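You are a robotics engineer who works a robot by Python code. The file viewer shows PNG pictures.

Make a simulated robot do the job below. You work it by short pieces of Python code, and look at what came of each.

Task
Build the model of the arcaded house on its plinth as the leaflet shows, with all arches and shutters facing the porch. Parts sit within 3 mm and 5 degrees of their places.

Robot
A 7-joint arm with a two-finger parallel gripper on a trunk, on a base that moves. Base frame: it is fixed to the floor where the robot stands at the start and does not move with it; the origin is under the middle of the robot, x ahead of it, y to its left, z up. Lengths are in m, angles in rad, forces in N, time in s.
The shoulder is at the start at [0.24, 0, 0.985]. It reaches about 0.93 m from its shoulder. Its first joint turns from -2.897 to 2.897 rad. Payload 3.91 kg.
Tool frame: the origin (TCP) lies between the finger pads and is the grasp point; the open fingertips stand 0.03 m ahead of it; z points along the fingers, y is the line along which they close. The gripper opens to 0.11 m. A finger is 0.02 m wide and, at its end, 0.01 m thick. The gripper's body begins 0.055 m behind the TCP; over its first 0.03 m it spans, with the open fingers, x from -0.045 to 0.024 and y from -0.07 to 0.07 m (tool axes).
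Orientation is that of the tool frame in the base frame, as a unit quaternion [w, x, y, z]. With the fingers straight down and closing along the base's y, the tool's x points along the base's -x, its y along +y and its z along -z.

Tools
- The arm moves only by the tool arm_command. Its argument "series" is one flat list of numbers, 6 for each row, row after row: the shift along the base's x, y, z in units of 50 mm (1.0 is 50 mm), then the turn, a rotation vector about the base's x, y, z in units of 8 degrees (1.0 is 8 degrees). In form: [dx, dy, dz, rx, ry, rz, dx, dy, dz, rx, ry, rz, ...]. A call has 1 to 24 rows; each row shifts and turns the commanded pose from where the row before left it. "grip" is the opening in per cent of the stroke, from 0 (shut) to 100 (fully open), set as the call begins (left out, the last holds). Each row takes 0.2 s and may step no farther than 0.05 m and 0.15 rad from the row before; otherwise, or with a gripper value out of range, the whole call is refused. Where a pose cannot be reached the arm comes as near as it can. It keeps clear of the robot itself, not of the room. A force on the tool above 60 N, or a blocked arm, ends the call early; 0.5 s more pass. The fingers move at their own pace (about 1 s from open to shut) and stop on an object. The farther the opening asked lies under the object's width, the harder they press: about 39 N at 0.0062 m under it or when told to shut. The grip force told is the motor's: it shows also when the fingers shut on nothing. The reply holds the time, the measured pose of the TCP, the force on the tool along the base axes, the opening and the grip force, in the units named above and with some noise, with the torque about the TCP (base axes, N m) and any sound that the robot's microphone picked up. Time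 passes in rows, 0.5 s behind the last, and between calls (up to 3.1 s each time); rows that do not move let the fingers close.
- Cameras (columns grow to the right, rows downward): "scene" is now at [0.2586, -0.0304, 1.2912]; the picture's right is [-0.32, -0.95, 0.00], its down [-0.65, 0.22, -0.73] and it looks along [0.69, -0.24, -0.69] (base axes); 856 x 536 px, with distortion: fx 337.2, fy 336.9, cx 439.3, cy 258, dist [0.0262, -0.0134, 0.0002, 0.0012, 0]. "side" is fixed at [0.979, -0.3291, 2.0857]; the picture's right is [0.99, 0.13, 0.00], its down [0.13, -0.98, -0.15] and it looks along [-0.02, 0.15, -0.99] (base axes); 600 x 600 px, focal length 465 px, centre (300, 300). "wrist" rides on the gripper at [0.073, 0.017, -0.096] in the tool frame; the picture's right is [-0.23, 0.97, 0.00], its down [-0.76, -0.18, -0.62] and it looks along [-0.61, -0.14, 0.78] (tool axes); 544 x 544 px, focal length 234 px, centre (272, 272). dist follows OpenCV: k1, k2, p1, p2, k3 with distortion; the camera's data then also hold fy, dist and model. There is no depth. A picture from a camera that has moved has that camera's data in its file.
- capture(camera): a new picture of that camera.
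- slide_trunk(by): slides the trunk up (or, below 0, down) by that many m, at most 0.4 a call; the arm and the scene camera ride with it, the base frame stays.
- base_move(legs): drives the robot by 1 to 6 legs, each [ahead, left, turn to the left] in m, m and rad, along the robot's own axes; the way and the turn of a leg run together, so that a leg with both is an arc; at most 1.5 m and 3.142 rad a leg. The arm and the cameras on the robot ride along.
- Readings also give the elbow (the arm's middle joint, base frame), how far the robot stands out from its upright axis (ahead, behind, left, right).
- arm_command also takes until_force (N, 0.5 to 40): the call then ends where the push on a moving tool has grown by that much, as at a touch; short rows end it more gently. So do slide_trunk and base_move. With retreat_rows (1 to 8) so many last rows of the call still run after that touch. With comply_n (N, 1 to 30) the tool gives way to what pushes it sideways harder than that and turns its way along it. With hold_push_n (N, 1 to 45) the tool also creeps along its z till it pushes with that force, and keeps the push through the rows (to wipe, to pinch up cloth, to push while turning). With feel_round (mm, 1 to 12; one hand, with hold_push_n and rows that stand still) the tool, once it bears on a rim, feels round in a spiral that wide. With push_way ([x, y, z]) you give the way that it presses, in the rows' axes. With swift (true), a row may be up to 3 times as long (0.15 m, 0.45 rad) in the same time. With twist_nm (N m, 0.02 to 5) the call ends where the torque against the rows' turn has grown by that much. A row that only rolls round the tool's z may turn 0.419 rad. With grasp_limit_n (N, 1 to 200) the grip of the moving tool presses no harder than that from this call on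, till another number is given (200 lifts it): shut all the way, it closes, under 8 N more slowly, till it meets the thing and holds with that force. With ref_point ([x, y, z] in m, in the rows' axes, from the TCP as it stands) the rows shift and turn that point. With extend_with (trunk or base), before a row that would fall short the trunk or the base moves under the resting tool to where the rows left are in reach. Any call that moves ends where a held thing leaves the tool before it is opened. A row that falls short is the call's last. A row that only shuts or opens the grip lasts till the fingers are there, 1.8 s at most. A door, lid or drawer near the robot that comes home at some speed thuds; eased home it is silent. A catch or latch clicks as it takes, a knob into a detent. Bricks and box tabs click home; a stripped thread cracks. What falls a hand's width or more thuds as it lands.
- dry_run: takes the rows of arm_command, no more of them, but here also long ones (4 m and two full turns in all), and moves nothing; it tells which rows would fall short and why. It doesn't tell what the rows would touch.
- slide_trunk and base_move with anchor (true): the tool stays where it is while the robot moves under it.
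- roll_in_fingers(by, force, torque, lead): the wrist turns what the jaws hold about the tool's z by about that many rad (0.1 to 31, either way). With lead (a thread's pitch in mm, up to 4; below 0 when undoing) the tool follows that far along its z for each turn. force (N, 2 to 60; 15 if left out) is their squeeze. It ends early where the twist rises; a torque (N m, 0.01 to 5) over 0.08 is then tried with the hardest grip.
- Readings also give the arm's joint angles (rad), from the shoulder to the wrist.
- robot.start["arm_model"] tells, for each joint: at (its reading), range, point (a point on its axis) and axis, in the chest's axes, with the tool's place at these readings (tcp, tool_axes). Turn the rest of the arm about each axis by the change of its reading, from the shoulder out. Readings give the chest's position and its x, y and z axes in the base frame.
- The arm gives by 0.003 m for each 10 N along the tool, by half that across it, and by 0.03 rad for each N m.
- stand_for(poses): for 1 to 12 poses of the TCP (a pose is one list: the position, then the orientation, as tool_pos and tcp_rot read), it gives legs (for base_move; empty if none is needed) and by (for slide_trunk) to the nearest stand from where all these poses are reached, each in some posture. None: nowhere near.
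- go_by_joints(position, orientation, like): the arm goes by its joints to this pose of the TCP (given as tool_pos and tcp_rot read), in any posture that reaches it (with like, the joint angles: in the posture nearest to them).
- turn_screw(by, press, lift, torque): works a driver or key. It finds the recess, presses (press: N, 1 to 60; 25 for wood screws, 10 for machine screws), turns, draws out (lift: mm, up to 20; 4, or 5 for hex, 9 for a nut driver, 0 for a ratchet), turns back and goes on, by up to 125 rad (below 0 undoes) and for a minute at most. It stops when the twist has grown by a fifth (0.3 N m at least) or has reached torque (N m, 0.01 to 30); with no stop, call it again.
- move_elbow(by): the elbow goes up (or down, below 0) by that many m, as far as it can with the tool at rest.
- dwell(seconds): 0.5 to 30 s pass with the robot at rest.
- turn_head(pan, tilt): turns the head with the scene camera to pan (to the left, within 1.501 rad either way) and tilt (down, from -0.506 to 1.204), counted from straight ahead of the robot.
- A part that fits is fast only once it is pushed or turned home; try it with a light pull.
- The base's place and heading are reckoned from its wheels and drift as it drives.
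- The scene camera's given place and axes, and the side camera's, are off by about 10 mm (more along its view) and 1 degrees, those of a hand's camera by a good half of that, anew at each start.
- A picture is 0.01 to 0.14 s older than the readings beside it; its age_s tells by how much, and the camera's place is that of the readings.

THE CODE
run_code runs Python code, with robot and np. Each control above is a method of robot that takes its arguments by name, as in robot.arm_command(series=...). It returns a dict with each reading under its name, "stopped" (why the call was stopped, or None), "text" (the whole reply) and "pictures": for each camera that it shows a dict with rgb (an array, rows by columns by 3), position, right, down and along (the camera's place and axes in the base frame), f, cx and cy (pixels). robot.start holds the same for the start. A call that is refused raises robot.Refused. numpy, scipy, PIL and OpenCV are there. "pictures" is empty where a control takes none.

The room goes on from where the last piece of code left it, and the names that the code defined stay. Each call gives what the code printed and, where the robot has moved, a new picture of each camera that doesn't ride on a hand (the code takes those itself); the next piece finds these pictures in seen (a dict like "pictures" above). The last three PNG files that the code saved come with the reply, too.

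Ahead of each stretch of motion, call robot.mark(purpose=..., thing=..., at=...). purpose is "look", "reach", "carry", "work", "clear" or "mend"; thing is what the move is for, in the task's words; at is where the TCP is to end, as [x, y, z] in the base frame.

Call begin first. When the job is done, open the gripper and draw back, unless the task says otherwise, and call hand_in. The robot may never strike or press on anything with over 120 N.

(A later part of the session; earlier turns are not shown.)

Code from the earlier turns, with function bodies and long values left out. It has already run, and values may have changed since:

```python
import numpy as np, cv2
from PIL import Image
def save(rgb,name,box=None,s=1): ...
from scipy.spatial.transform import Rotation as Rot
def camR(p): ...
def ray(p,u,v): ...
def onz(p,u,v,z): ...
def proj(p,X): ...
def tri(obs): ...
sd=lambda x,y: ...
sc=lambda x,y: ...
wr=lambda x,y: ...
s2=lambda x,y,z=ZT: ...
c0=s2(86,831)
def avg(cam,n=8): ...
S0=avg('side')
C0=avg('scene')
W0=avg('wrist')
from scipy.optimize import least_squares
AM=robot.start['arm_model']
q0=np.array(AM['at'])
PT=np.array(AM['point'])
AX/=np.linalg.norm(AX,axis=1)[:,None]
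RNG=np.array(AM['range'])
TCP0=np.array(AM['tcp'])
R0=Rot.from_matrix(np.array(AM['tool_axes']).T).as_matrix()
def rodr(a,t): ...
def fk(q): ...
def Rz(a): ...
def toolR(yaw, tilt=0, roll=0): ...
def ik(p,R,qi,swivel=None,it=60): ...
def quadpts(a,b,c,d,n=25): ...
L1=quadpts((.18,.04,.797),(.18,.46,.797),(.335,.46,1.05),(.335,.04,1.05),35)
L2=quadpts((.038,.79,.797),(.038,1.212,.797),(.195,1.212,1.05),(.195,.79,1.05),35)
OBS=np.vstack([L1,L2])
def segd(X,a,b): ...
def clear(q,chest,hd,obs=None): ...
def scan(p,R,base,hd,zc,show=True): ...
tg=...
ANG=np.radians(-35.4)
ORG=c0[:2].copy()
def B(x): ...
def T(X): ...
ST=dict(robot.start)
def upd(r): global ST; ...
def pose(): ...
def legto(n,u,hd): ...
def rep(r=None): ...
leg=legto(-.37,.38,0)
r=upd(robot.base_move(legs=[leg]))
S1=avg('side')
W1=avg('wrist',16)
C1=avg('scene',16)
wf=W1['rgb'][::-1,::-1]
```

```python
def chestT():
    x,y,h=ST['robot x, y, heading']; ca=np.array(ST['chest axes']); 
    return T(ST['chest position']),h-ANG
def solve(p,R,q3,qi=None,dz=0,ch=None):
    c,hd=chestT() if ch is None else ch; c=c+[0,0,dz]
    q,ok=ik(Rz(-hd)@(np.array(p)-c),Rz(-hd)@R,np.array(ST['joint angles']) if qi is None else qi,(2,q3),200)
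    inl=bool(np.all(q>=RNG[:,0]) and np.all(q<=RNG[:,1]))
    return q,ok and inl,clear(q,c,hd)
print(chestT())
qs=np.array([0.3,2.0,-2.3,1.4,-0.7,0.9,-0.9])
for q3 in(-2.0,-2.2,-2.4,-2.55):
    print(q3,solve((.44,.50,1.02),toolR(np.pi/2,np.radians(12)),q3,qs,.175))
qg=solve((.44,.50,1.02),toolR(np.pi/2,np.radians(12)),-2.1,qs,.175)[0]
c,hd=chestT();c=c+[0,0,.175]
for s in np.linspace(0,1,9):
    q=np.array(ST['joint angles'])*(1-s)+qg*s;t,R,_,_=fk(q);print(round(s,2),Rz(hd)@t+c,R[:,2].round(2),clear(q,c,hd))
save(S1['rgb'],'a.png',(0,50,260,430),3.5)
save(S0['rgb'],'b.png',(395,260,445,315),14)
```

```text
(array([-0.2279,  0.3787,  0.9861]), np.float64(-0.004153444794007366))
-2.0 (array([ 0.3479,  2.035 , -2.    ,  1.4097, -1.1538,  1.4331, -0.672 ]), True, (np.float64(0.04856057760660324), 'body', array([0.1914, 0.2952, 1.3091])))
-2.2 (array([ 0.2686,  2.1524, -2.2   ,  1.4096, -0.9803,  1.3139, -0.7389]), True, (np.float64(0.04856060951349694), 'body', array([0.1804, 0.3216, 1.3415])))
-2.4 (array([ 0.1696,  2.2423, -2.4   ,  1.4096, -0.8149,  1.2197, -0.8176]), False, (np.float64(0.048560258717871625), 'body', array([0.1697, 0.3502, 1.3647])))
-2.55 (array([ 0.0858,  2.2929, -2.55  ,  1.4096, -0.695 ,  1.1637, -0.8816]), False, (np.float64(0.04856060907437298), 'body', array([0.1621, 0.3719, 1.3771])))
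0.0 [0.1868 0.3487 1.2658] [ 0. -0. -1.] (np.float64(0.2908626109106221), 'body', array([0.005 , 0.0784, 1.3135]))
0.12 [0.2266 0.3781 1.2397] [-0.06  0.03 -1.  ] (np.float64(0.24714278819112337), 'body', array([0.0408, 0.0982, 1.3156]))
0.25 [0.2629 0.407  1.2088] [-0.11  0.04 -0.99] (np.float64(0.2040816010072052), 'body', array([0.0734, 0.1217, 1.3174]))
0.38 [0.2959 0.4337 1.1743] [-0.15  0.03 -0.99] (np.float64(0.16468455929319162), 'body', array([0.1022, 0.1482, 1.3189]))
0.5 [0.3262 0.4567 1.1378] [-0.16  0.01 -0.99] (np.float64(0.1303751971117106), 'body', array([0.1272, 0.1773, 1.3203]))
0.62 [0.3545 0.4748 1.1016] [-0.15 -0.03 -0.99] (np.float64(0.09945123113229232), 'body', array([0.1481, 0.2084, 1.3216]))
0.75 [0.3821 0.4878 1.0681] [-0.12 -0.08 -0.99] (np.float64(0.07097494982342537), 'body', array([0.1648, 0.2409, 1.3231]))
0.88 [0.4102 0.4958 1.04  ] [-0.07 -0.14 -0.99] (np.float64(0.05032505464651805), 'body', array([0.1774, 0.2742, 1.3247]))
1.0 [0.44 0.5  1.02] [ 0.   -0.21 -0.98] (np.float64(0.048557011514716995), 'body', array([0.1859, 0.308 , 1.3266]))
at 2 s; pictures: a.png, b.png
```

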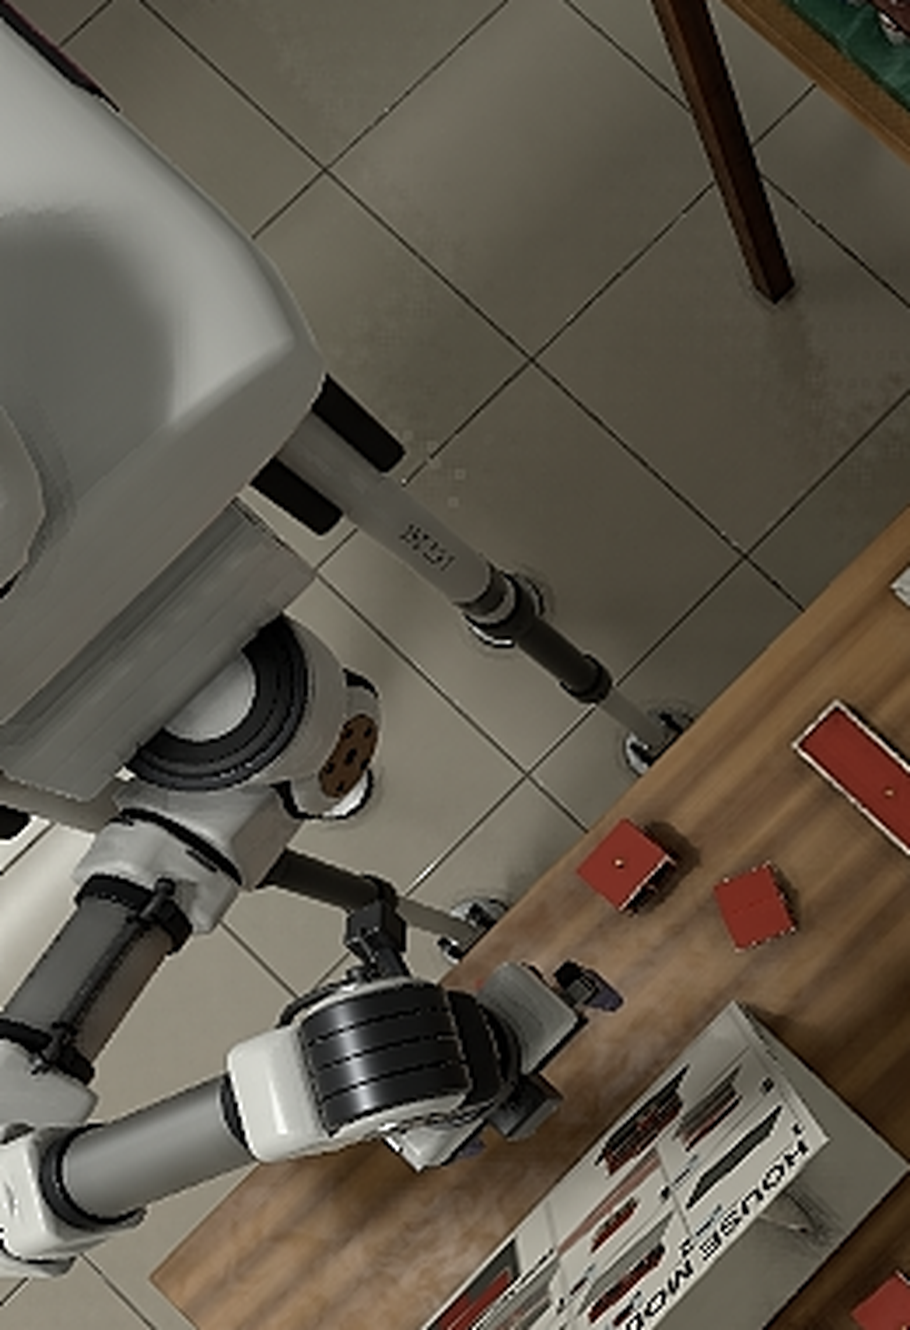

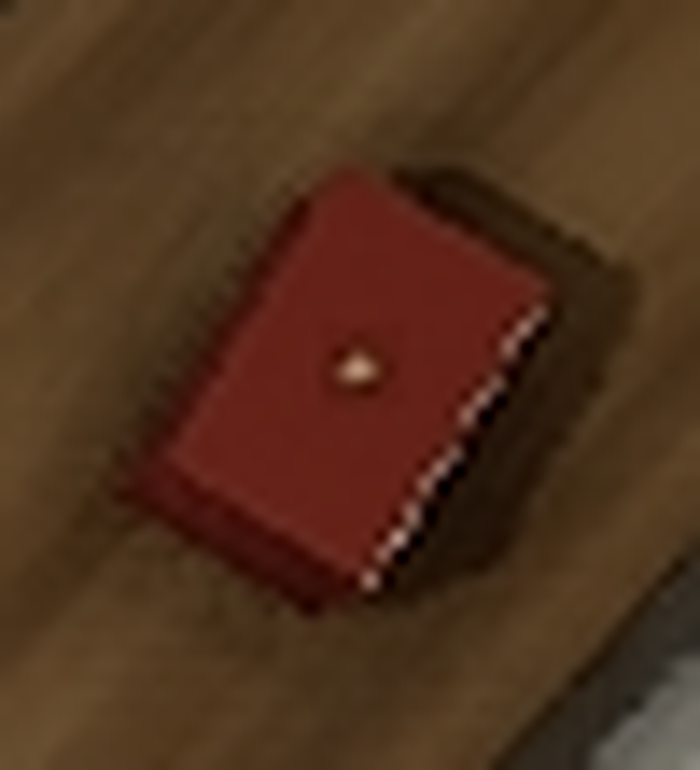

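```python
def quatB(Rt):
    x,y,z,w_=Rot.from_matrix(Rz(ANG)@Rt).as_quat();return [float(w_),float(x),float(y),float(z)]
def mark(purpose,thing,pT): robot.mark(purpose=purpose,thing=thing,at=[float(v) for v in B(pT)])
VIEWS={}
def shot(name,n=8,cam='wrist'):
    p=avg(cam,n);p['st']=dict(ST);VIEWS[name]=p;return p
VIEWS.update(W0=W0,W1=W1,C0=C0,C1=C1,S0=S0)
W0['st']=dict(robot.start);W1['st']=dict(ST);C0['st']=dict(robot.start);C1['st']=dict(ST)
pg=(.445,.52,1.02);Rg=toolR(np.pi/2,np.radians(12))
mark('reach','the arcade wings behind the leaflet',pg)
r=upd(robot.slide_trunk(by=0.175));rep()
qg,ok,cl=solve(pg,Rg,-2.15,qs);print(qg,ok,cl)
r=upd(robot.go_by_joints(position=B(pg).tolist(),orientation=quatB(Rg),like=qg.tolist()));print(r['text']);rep()
W2=shot('W2');C2=shot('C2',cam='scene')
save(W2['rgb'],'a.png',None,2.4)
```

```text
t 5.1 stop None TCP_T [0.1887 0.3511 1.2645] x [-1.     0.004  0.   ] z [ 0.  0. -1.] F [-0.2, 0.4, -0.2] Tq [0.03, -0.01, 0.0] w 0.1098 0.2
   q [1.23, 1.948, -0.871, 2.016, -0.88, 1.963, -2.075] elbowT [0.0066 0.081  1.3116] baseT [-0.3683  0.3779] -0.2 chest z 1.1571
[ 0.2452  2.1125 -2.15    1.3631 -1.0189  1.3663 -0.7136] True (np.float64(0.06336160908216279), 'body', array([0.189 , 0.3299, 1.3262]))
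time: 7.6
tool_pos: [0.9707, -0.3679, 1.0194]
tcp_rot: [0.047, 0.885, 0.455, -0.093]
force: [-1.2, 0.3, 0.7]
wrist_torque: [0.0, 0.02, 0.0]
gripper_width: 0.1098
finger_force: 0.0
joint angles: [0.316, 1.976, -1.943, 1.354, -1.208, 1.494, -0.649]
elbow: [0.6482, -0.4015, 1.2916]
trunk travel left (down, up): [-0.675, 0.007]
robot x, y, heading: [0.2245, -0.0123, -0.622]
stands out: [0.883, 0.34, 0.34, 0.34]
chest position: [0.34, -0.0935, 1.1602]
chest axes: [[0.8139, -0.581, 0.0], [0.581, 0.8139, 0.0001], [-0.0001, -0.0001, 1.0]]
head pan, tilt: [-0.33, 0.756]
t 7.6 stop None TCP_T [0.4459 0.5203 1.0194] x [ 0.003  0.978 -0.207] z [-0.002 -0.207 -0.978] F [-1.2, 0.3, 0.7] Tq [0.0, 0.02, 0.0] w 0.1098 0.0
   q [0.316, 1.976, -1.943, 1.354, -1.208, 1.494, -0.649] elbowT [0.2024 0.3061 1.2916] baseT [-0.3684  0.3779] -0.2 chest z 1.1602
at 8 s; pictures: scene, side, a.png
```

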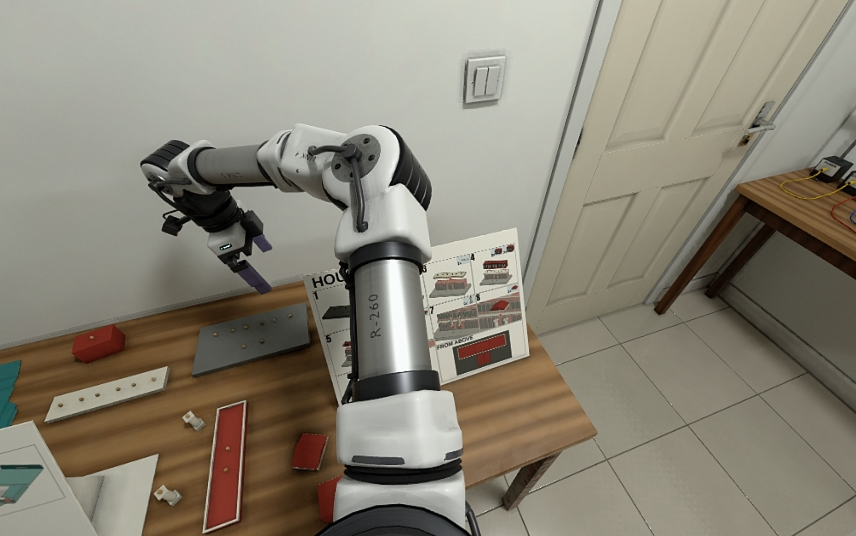

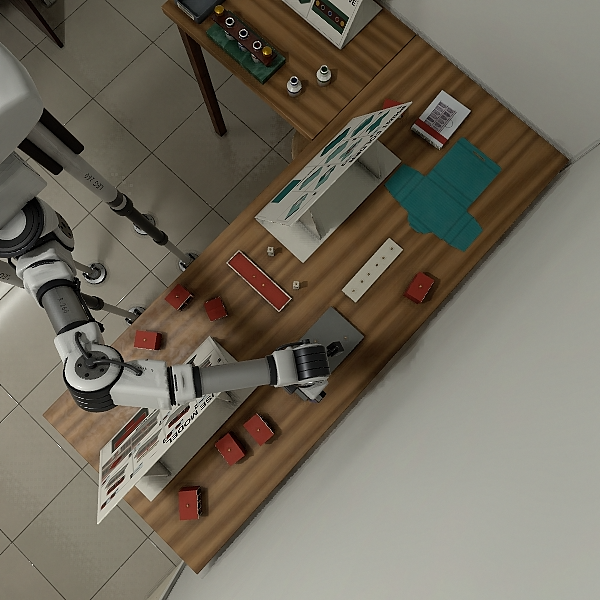

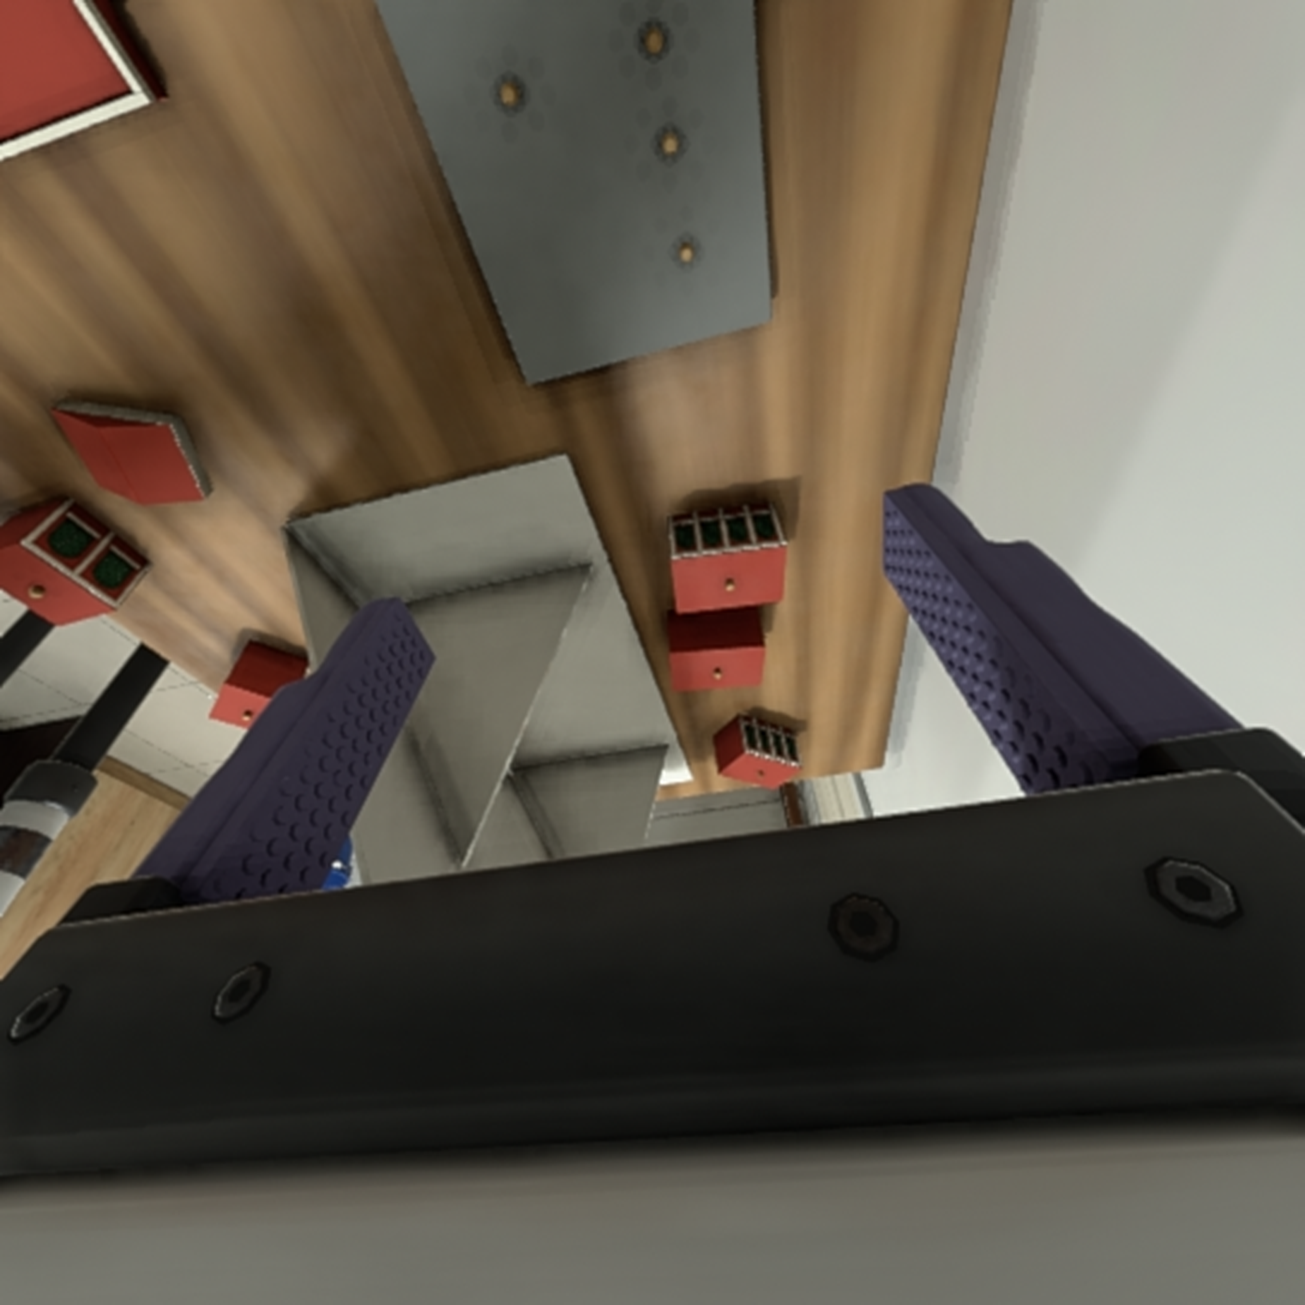

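```python
W2=shot('W2',16)
def bright(rgb,g=0.7): return (255*(rgb/255.)**g).astype(np.uint8)
save(bright(W2['rgb']),'a.png',(260,195,350,335),9)
save(bright(W2['rgb']),'b.png',(0,155,135,310),8)
save(bright(W2['rgb']),'c.png',(190,0,330,170),7)
```

```text
at 8 s; pictures: a.png, b.png, c.png
```

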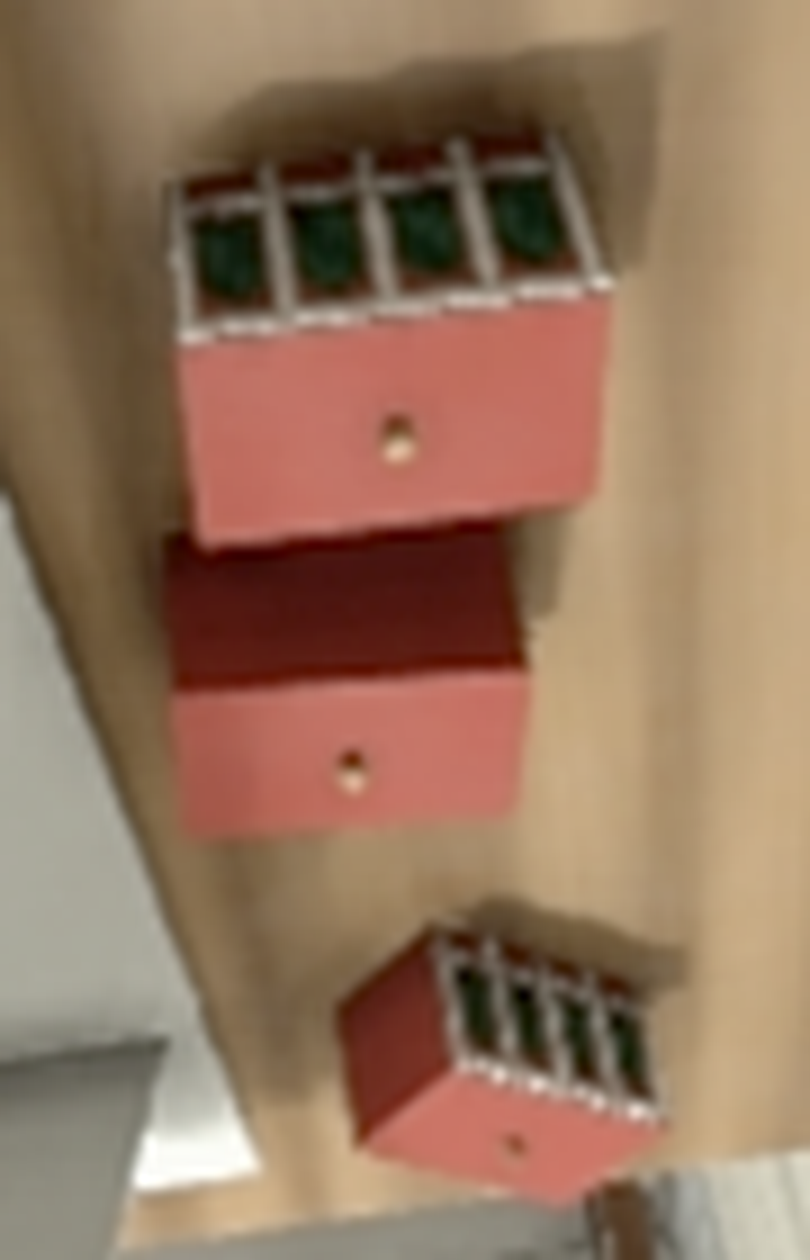

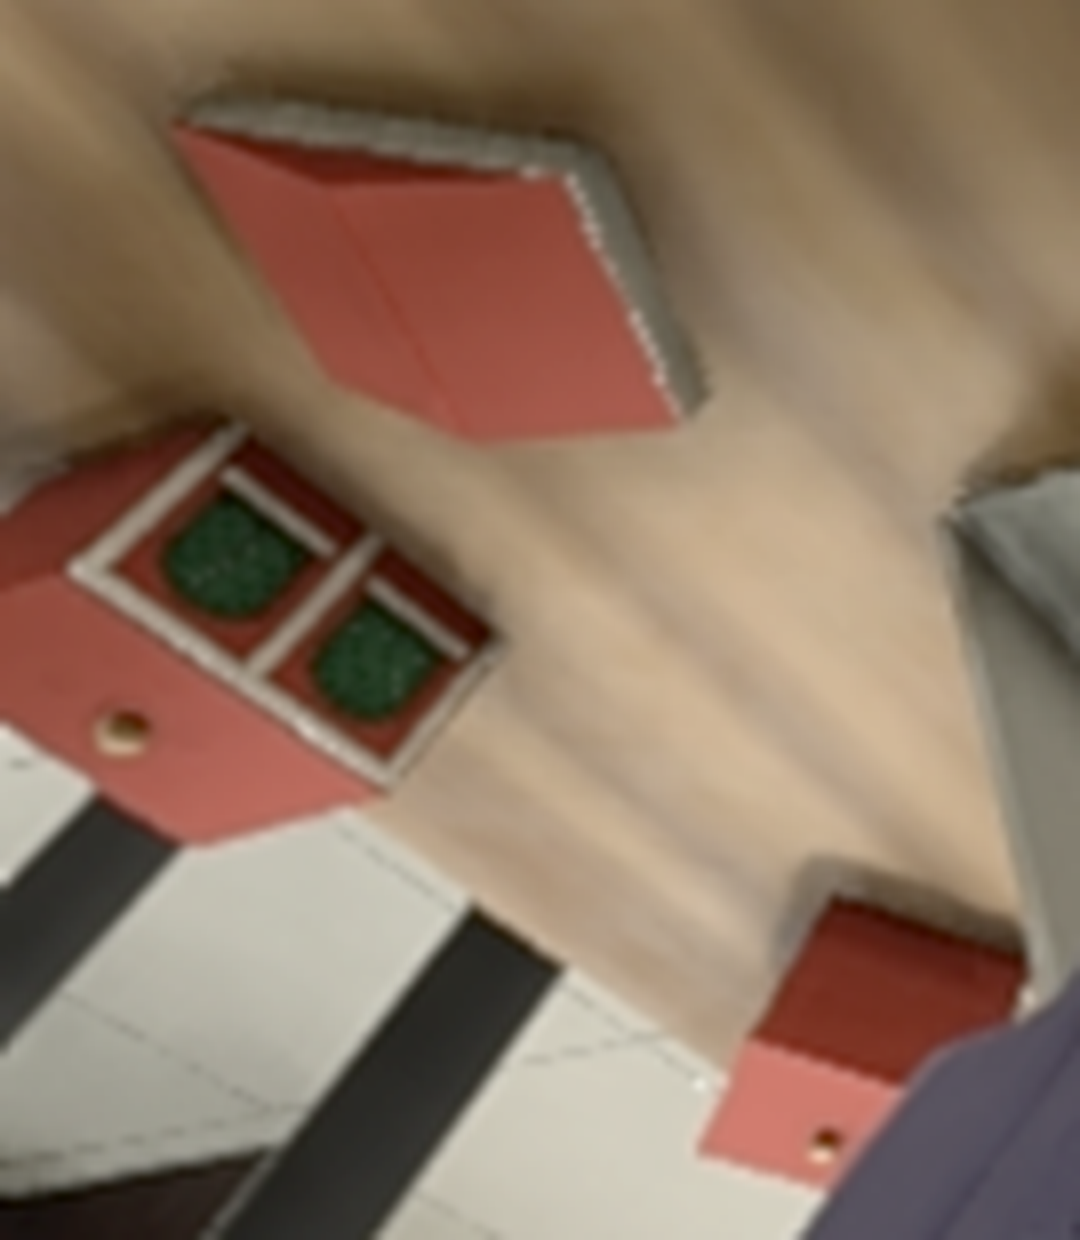

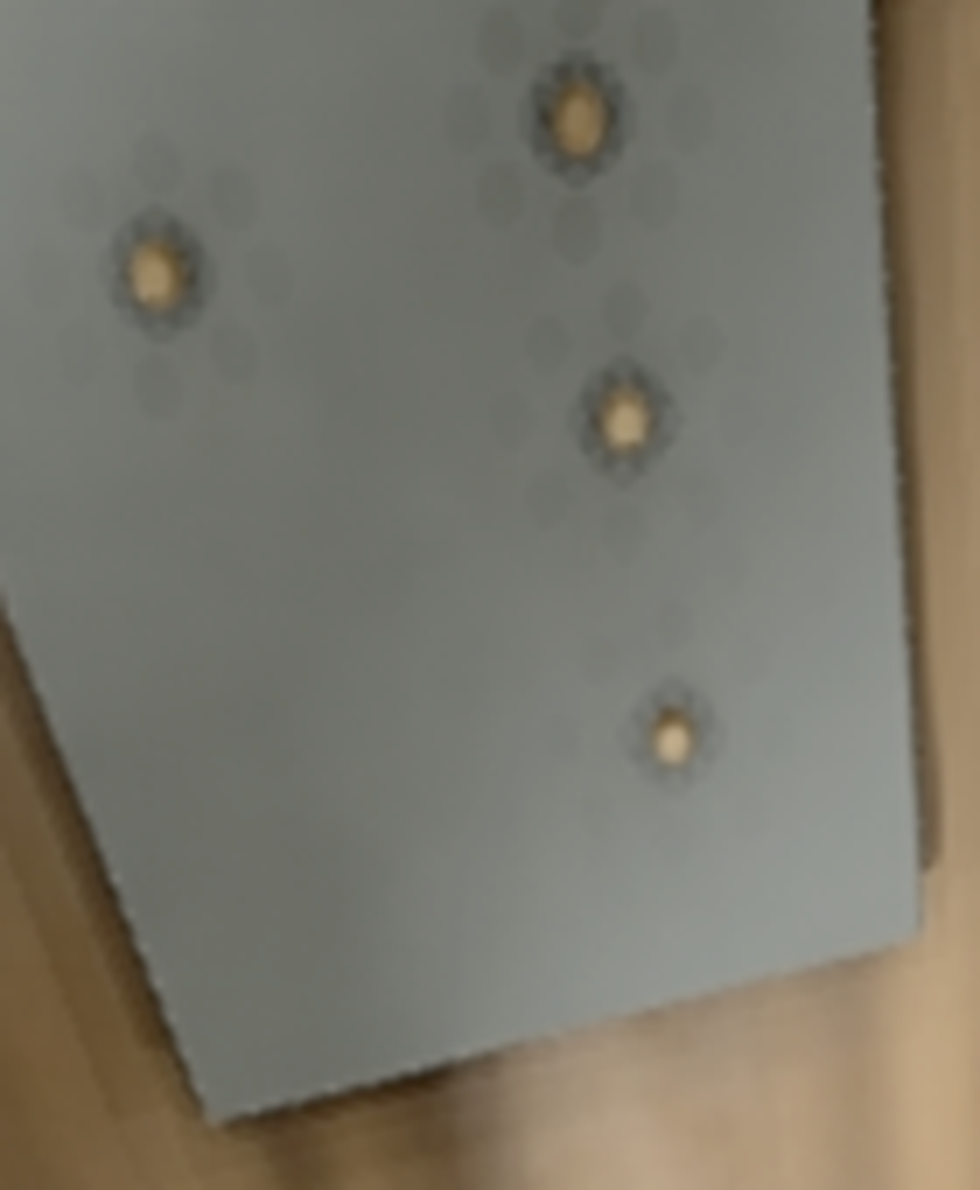

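```python
import copy
RT=Rz(-ANG)
PAR={}   # name -> np.array
PRI={}   # name -> (mean, sigma)
def setp(n,v,sig=None): 
    PAR[n]=np.array(v,float)
    if sig is not None: PRI[n]=(np.array(v,float),np.ones_like(PAR[n])*np.array(sig,float))
setp('wrist',np.zeros(6),[.006,.006,.009,.012,.012,.012]);setp('scene',np.zeros(6),[.01,.01,.015,.018,.018,.018]);setp('side',np.zeros(6),[.01,.01,.02,.018,.018,.018])
setp('G0',np.zeros(3),[.01,.01,.02]);setp('G1',np.zeros(3),[1e-5,1e-5,1e-5])
STAND='G1'
for k,p in VIEWS.items():
    p['cam']={'W':'wrist','C':'scene','S':'side'}[k[0]];p['G']='G0' if k in('W0','C0') else 'G1'
def shot(name,n=8,cam='wrist'):
    p=avg(cam,n);p['st']=dict(ST);p['cam']=cam;p['G']=STAND if cam!='side' else 'G1';VIEWS[name]=p;return p
GC=np.array([.45,.62,0])
def Gapply(g,pos,R): 
    Rg=Rz(g[2]);return Rg@(pos-GC)+GC+[g[0],g[1],0],Rg@R
def rv(v):
    t=np.linalg.norm(v);return np.eye(3) if t<1e-12 else rodr(np.array(v)/t,t)
def nomcam(p):
    if '_R' not in p:
        U,_,Vt=np.linalg.svd(RT@camR(p).T);p['_R']=U@Vt;p['_p']=T(p['position'])
    return p['_p'],p['_R']
def campose(p,P=None):
    P=P or PAR;pos,R=nomcam(p);d=P[p['cam']]
    pos,R=pos+R@d[:3],R@rv(d[3:])
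    if p.get('J') in P: j=P[p['J']];pos,R=pos+R@j[:3],R@rv(j[3:])
    return Gapply(P[p['G']],pos,R)
def pj(p,X,P=None):
    pos,R=campose(p,P);q=dict(p);q['position']=pos;q['right'],q['down'],q['along']=R.T
    return proj(q,X)
def wv(p,P=None):
    pos,R=campose(p,P);q=dict(p);q['position']=pos;q['right'],q['down'],q['along']=R.T;return q
def fit(resfun,free,loss='soft_l1',fs=1.,verbose=True):
    # free: list of names or (name, idx list)
    fr=[(f,list(range(len(PAR[f])))) if isinstance(f,str) else f for f in free]
    def unpack(x):
        P=dict(PAR);i=0
        for n,ix in fr:
            v=P[n].copy();v[ix]=x[i:i+len(ix)];P[n]=v;i+=len(ix)
        return P
    def F(x):
        P=unpack(x);r=resfun(P)
        if loss: r=np.sign(r)*fs*np.sqrt(np.log1p((r/fs)**2)) if loss=='cauchy' else np.sign(r)*fs*np.sqrt(2*(np.sqrt(1+(r/fs)**2)-1))
        pr=[((P[n]-PRI[n][0])/PRI[n][1])[ix] for n,ix in fr if n in PRI]
        return np.concatenate([r]+pr)
    x0=np.concatenate([PAR[n][ix] for n,ix in fr])
    s=least_squares(F,x0,method='lm' ,x_scale=1e-3,max_nfev=40*len(x0))
    PAR.update(unpack(s.x));sd=np.sqrt(np.diag(np.linalg.pinv(s.jac.T@s.jac)));i=0;SD={}
    for n,ix in fr: SD[n]=sd[i:i+len(ix)];i+=len(ix)
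    return SD
OB=[]
def add(v,box,s,d,flip=False,sig=.5):
    for k,(x,y) in d.items():
        u,vv=box[0]+x/s,box[1]+y/s
        if flip:u,vv=544-u,544-vv
        OB.append((v,k,u,vv,sig))
add('S0',(80,180),3,dict(A=(291,350),B=(194,480),r1=(522,290),r2=(550,316),p1=(674,608),p2=(701,577),p3=(723,554),p4=(748,526),p5=(770,502),p6=(796,472),c1=(679,514),c2=(707,484),s1=(820,333),s2=(846,304),s3=(866,283),s4=(890,255),s5=(910,233),F=(1021,319),C=(535,750),D=(447,810),E=(322,976),k1=(571,208),k2=(648,313),FR=(577,569),BR=(675,662),FL=(755,379),L1a=(390,468),L1b=(540,610)))
add('C1',(0,0),2,dict(A=(616,921),B=(826,814),r1=(344,869),r2=(354,819),p6=(350,569),p5=(392,560),p4=(423,554),p3=(462,545),p2=(492,539),p1=(530,531),c2=(414,594),c1=(458,584),s1=(191,664),s2=(142,676),s3=(104,685),s4=(53,698),s5=(13,707),F=(52,569),k1=(161,914),k2=(256,739),L1a=(644,753),FL=(285,655)))
add('W1',(0,0),2.4,dict(B=(783,1158),r1=(113,1125),r2=(135,1043),p1=(379,636),k2=(10,925),L1a=(512,974),FL=(85,780)),flip=True)
add('W2',(0,0),2.4,dict(p3=(653,40),p2=(670,145),p1=(686,253),c1=(510,93),FR=(531,384),BR=(770,320),C=(730,585),D=(717,673),E=(761,773),A=(37,591),B=(248,714),L1b=(567,455)))
add('W0',(0,0),2,dict(A=(360,452),B=(169,411),r1=(527,579),r2=(516,601),c1=(424,695),c2=(453,703),p1=(373,707),p2=(399,713)))
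add('C0',(300,110),3.5,dict(A=(548,636),B=(826,668),r1=(307,483),r2=(327,446),c1=(494,281),c2=(447,273),p1=(590,258),p2=(546,252),p3=(512,246),p4=(470,239),p5=(436,234),p6=(394,228),s1=(231,257),L1a=(627,533),k2=(278,332),k1=(171,431)))
names=sorted({o[1] for o in OB})
for k in names: setp('pt'+k,tri([(wv(VIEWS[v]),u,vv) for v,kk,u,vv,s in OB if kk==k])[0])
def ptres(P,ob=None):
    ob=ob or OB;r=[]
    for v in sorted({o[0] for o in ob}):
        oo=[o for o in ob if o[0]==v]
        r.append(((pj(VIEWS[v],np.array([P['pt'+o[1]] for o in oo]),P)-np.array([o[2:4] for o in oo]))/np.array([o[4] for o in oo])[:,None]).ravel())
    return np.concatenate(r)
SD=fit(ptres,['wrist','scene','side','G0']+['pt'+k for k in names])
print(np.sqrt(np.mean(ptres(PAR)**2))*.5, np.abs(ptres(PAR)).max()*.5)
for k in['wrist','scene','side','G0']+['pt'+k for k in names]: print(k,PAR[k],SD[k])
save(C2['rgb'],'a.png',(0,290,360,536),4)
```

```text
0.18679842324922116 0.7836135760824163
wrist [ 0.0027 -0.0029  0.009   0.0095 -0.004  -0.0029] [0.0022 0.0045 0.005  0.0037 0.005  0.0058]
scene [ 0.0033 -0.0112 -0.017  -0.0166  0.0066 -0.0055] [0.0038 0.0053 0.0065 0.0033 0.0055 0.0055]
side [-0.0012  0.0042 -0.0035 -0.0169 -0.0003 -0.    ] [0.0079 0.0086 0.012  0.0068 0.0063 0.007 ]
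G0 [-0.0053 -0.0027 -0.0067] [0.0038 0.0044 0.0017]
ptA [0.06   0.4576 0.8282] [0.0041 0.0029 0.0066]
ptB [0.0804 0.3146 0.8281] [0.0037 0.0021 0.0067]
ptBR [0.5083 0.4898 0.7991] [0.0021 0.0028 0.0082]
ptC [0.4681 0.3521 0.8282] [0.0013 0.0022 0.0071]
ptD [0.447  0.2626 0.8268] [0.0012 0.0023 0.0072]
ptE [0.4654 0.0896 0.8253] [0.0019 0.0036 0.0075]
ptF [0.5295 0.9327 0.8296] [0.0051 0.0071 0.0078]
ptFL [0.3883 0.7304 0.7925] [0.0034 0.0048 0.0075]
ptFR [0.3872 0.4895 0.7995] [0.002  0.0025 0.0078]
ptL1a [0.1932 0.4383 0.7842] [0.0028 0.0021 0.0072]
ptL1b [0.387  0.4386 0.7824] [0.0017 0.0023 0.0078]
ptc1 [0.4206 0.5896 0.7999] [0.0023 0.0031 0.0072]
ptc2 [0.4209 0.6281 0.8001] [0.0029 0.0036 0.0074]
ptk1 [0.1565 0.7279 0.8286] [0.0042 0.005  0.007 ]
ptk2 [0.2747 0.7052 0.8281] [0.0034 0.0045 0.0071]
ptp1 [0.4744 0.526  0.8005] [0.0021 0.0025 0.0072]
ptp2 [0.4746 0.5621 0.8002] [0.0023 0.0029 0.0073]
ptp3 [0.4746 0.5904 0.8007] [0.0024 0.0032 0.0074]
ptp4 [0.4742 0.6258 0.8007] [0.003  0.0036 0.0075]
ptp5 [0.475  0.6545 0.8001] [0.0032 0.0039 0.0075]
ptp6 [0.4743 0.6909 0.8004] [0.0034 0.0043 0.0076]
ptr1 [0.1694 0.6439 0.7934] [0.0037 0.0041 0.0071]
ptr2 [0.2055 0.6438 0.7941] [0.0034 0.004  0.0072]
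pts1 [0.4027 0.805  0.7937] [0.0039 0.0056 0.0076]
pts2 [0.4025 0.8417 0.793 ] [0.0042 0.006  0.0077]
pts3 [0.4027 0.8699 0.7926] [0.0044 0.0064 0.0077]
pts4 [0.401  0.9059 0.7931] [0.0046 0.0068 0.0078]
pts5 [0.4009 0.9345 0.7936] [0.0048 0.0071 0.0078]
at 8 s; pictures: a.png
```

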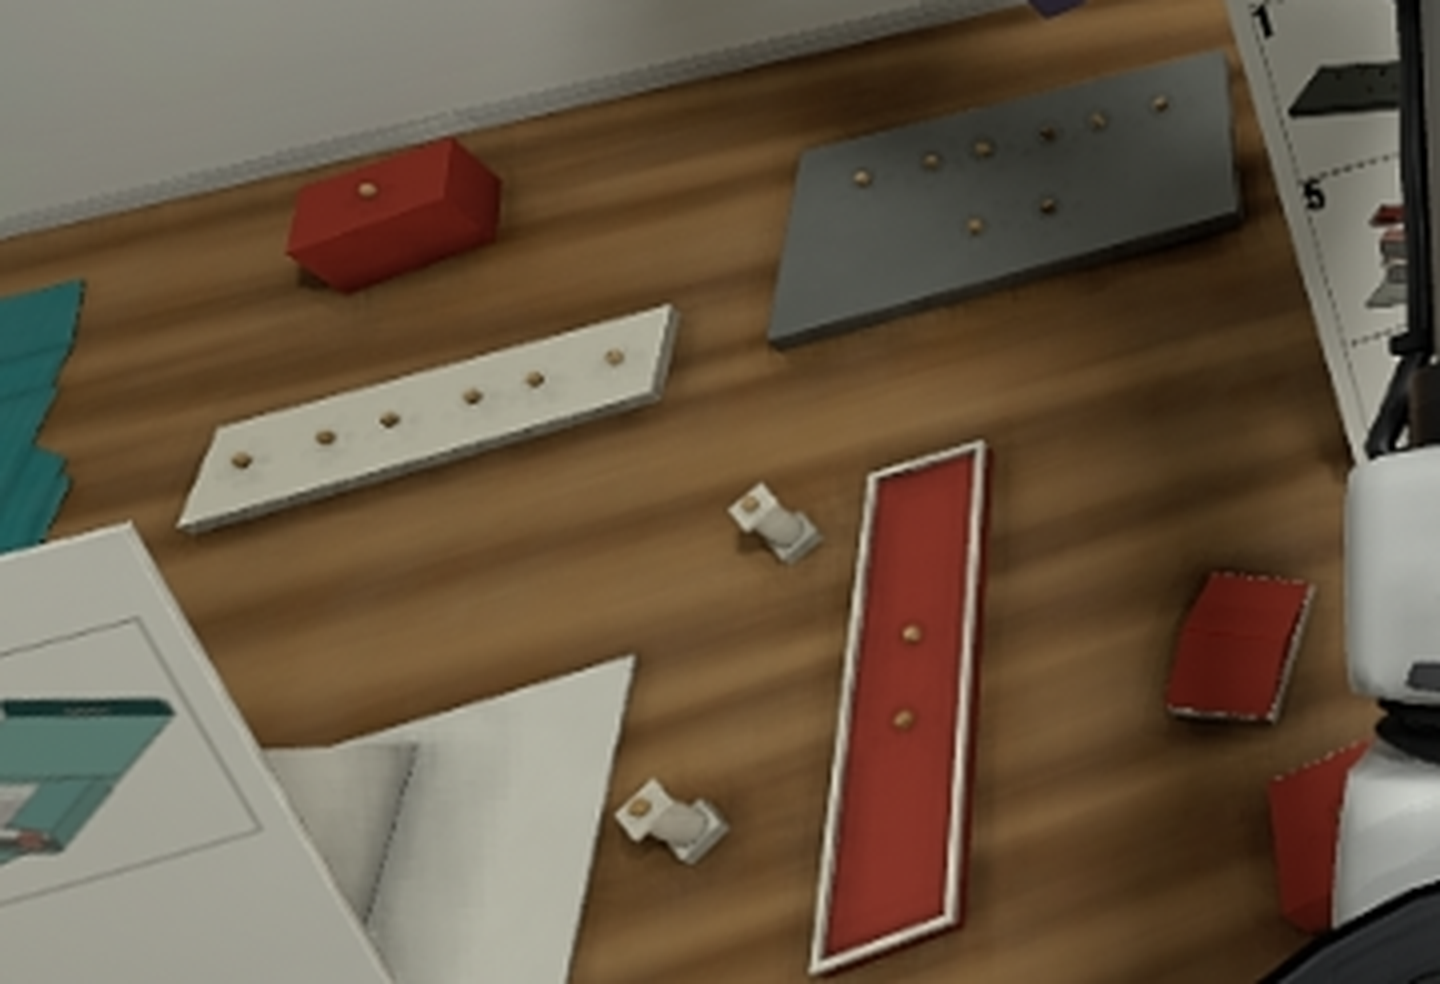

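```python
add('C2',(0,290),4,dict(F=(367,189),p6=(863,178),p5=(931,161),p4=(982,149),p3=(1047,133),p2=(1097,121),p1=(1160,103),c2=(975,226),c1=(1048,206),s1=(614,357),s2=(535,380),s3=(473,397),s4=(390,420),s5=(326,438),k2=(750,503),k1=(640,807),r2=(912,634),r1=(904,719),FL=(767,340),FR=(1238,208),BR=(1223,50),L2tr=(130,522),L2b=(634,656)))
add('S0',(80,180),3,dict(L2tr=(636,137),L2b=(670,248),L1tl=(468,585),L1tr=(52,1031)))
add('C2',(0,0),1,dict(L1tl=(304.5,275.5),L1tr=(520.5,228)),sig=1)
add('C1',(0,0),2,dict(L1tr=(1069,292),L2b=(184,832)),sig=1)
add('W1',(0,0),2.4,dict(L1d=(1105,819)),flip=True);add('C1',(0,0),2,dict(L1d=(1095,618)));add('C2',(0,0),1,dict(L1d=(529,356)),sig=1)
names=sorted({o[1] for o in OB})
for k in names: setp('pt'+k,tri([(wv(VIEWS[v]),u,vv) for v,kk,u,vv,s in OB if kk==k])[0])
SD=fit(ptres,['wrist','scene','side','G0']+['pt'+k for k in names])
print(np.sqrt(np.mean(ptres(PAR)**2))*.5, np.abs(ptres(PAR)).max()*.5)
for k in['wrist','scene','side','G0']+['pt'+k for k in names if k[0] in 'LDp']: print(k,PAR[k],SD[k])
# nominal mount
def toolT(st):
    q=st['tcp_rot'];return T(st['tool_pos']),RT@Rot.from_quat([q[1],q[2],q[3],q[0]]).as_matrix()
for k in('W0','W1','W2'):
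    t,R=toolT(VIEWS[k]['st']);c,Rc=nomcam(VIEWS[k]);print(R.T@(c-t),Rot.from_matrix(R.T@Rc).as_rotvec())
def draw(p,name,box,s,pts=(),segs=(),g=.75,P=None):
    im=np.array(Image.fromarray(bright(p['rgb'],g)).crop(box).resize((int((box[2]-box[0])*s),int((box[3]-box[1])*s)),Image.BICUBIC))
    f=lambda X:((pj(p,X,P)-box[:2])*s-.5)
    for X in pts:
        u=f(X)[0];cv2.circle(im,tuple((u*16).astype(int)),48,(0,255,255),1,cv2.LINE_AA,4)
    for a,b in segs:
        u=f(np.linspace(a,b,6));cv2.polylines(im,[(u*16).astype(np.int32)],False,(0,255,0),1,cv2.LINE_AA,4)
    Image.fromarray(im).save(name)
t,R=toolT(W2['st'])
sg=[]
for y in(-.0549,.0549):
    c=[t+R@v for v in([.01,y,-.03],[.01,y,.03],[-.01,y,.03],[-.01,y,-.03])];sg+=list(zip(c[:-1],c[1:]))
draw(W2,'a.png',(40,180,544,400),3,segs=sg)
save(bright(W2['rgb']),'b.png',(120,235,200,315),12);save(bright(W2['rgb']),'c.png',(355,190,435,270),12)
```

```text
0.2362668237678008 1.7864234254455482
wrist [ 0.0025 -0.0006  0.0108  0.0105 -0.003  -0.0046] [0.0022 0.0041 0.0045 0.0029 0.0048 0.0057]
scene [ 0.0032 -0.0141 -0.0121 -0.0178  0.0047 -0.0065] [0.0036 0.0048 0.0043 0.002  0.0052 0.0052]
side [-0.0057  0.0132  0.0038 -0.0118  0.0013 -0.0019] [0.0072 0.0061 0.0073 0.0047 0.0059 0.0069]
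G0 [-0.0026 -0.0064 -0.007 ] [0.0024 0.0025 0.0016]
ptD [0.4468 0.2628 0.8292] [0.0011 0.002  0.0061]
ptL1a [0.1948 0.4369 0.7877] [0.0017 0.0017 0.006 ]
ptL1b [0.3868 0.4372 0.7851] [0.0016 0.0018 0.0067]
ptL1d [0.1956 0.0178 0.7889] [0.0025 0.0026 0.0063]
ptL1tl [0.3455 0.4356 1.0489] [0.002  0.0016 0.0065]
ptL1tr [0.3469 0.0166 1.0477] [0.0028 0.0023 0.0061]
ptL2b [0.2435 0.7652 0.7851] [0.0036 0.0025 0.0062]
ptL2tr [0.2038 0.7663 1.0457] [0.0035 0.0026 0.0061]
ptp1 [0.4734 0.5243 0.8037] [0.0019 0.0015 0.0059]
ptp2 [0.4735 0.5601 0.8032] [0.0021 0.0016 0.0059]
ptp3 [0.4734 0.5881 0.8036] [0.0023 0.0016 0.0059]
ptp4 [0.4729 0.6233 0.8038] [0.0029 0.0019 0.006 ]
ptp5 [0.4738 0.6516 0.8033] [0.003  0.0019 0.006 ]
ptp6 [0.4731 0.6875 0.8037] [0.0032 0.0021 0.006 ]
[ 0.0716  0.0156 -0.0965] [-0.4772 -0.6017  1.7227]
[ 0.0733  0.0181 -0.0954] [-0.4788 -0.6039  1.7253]
[ 0.0709  0.0182 -0.0959] [-0.4751 -0.6046  1.7229]
at 8 s; pictures: a.png, b.png, c.png
```

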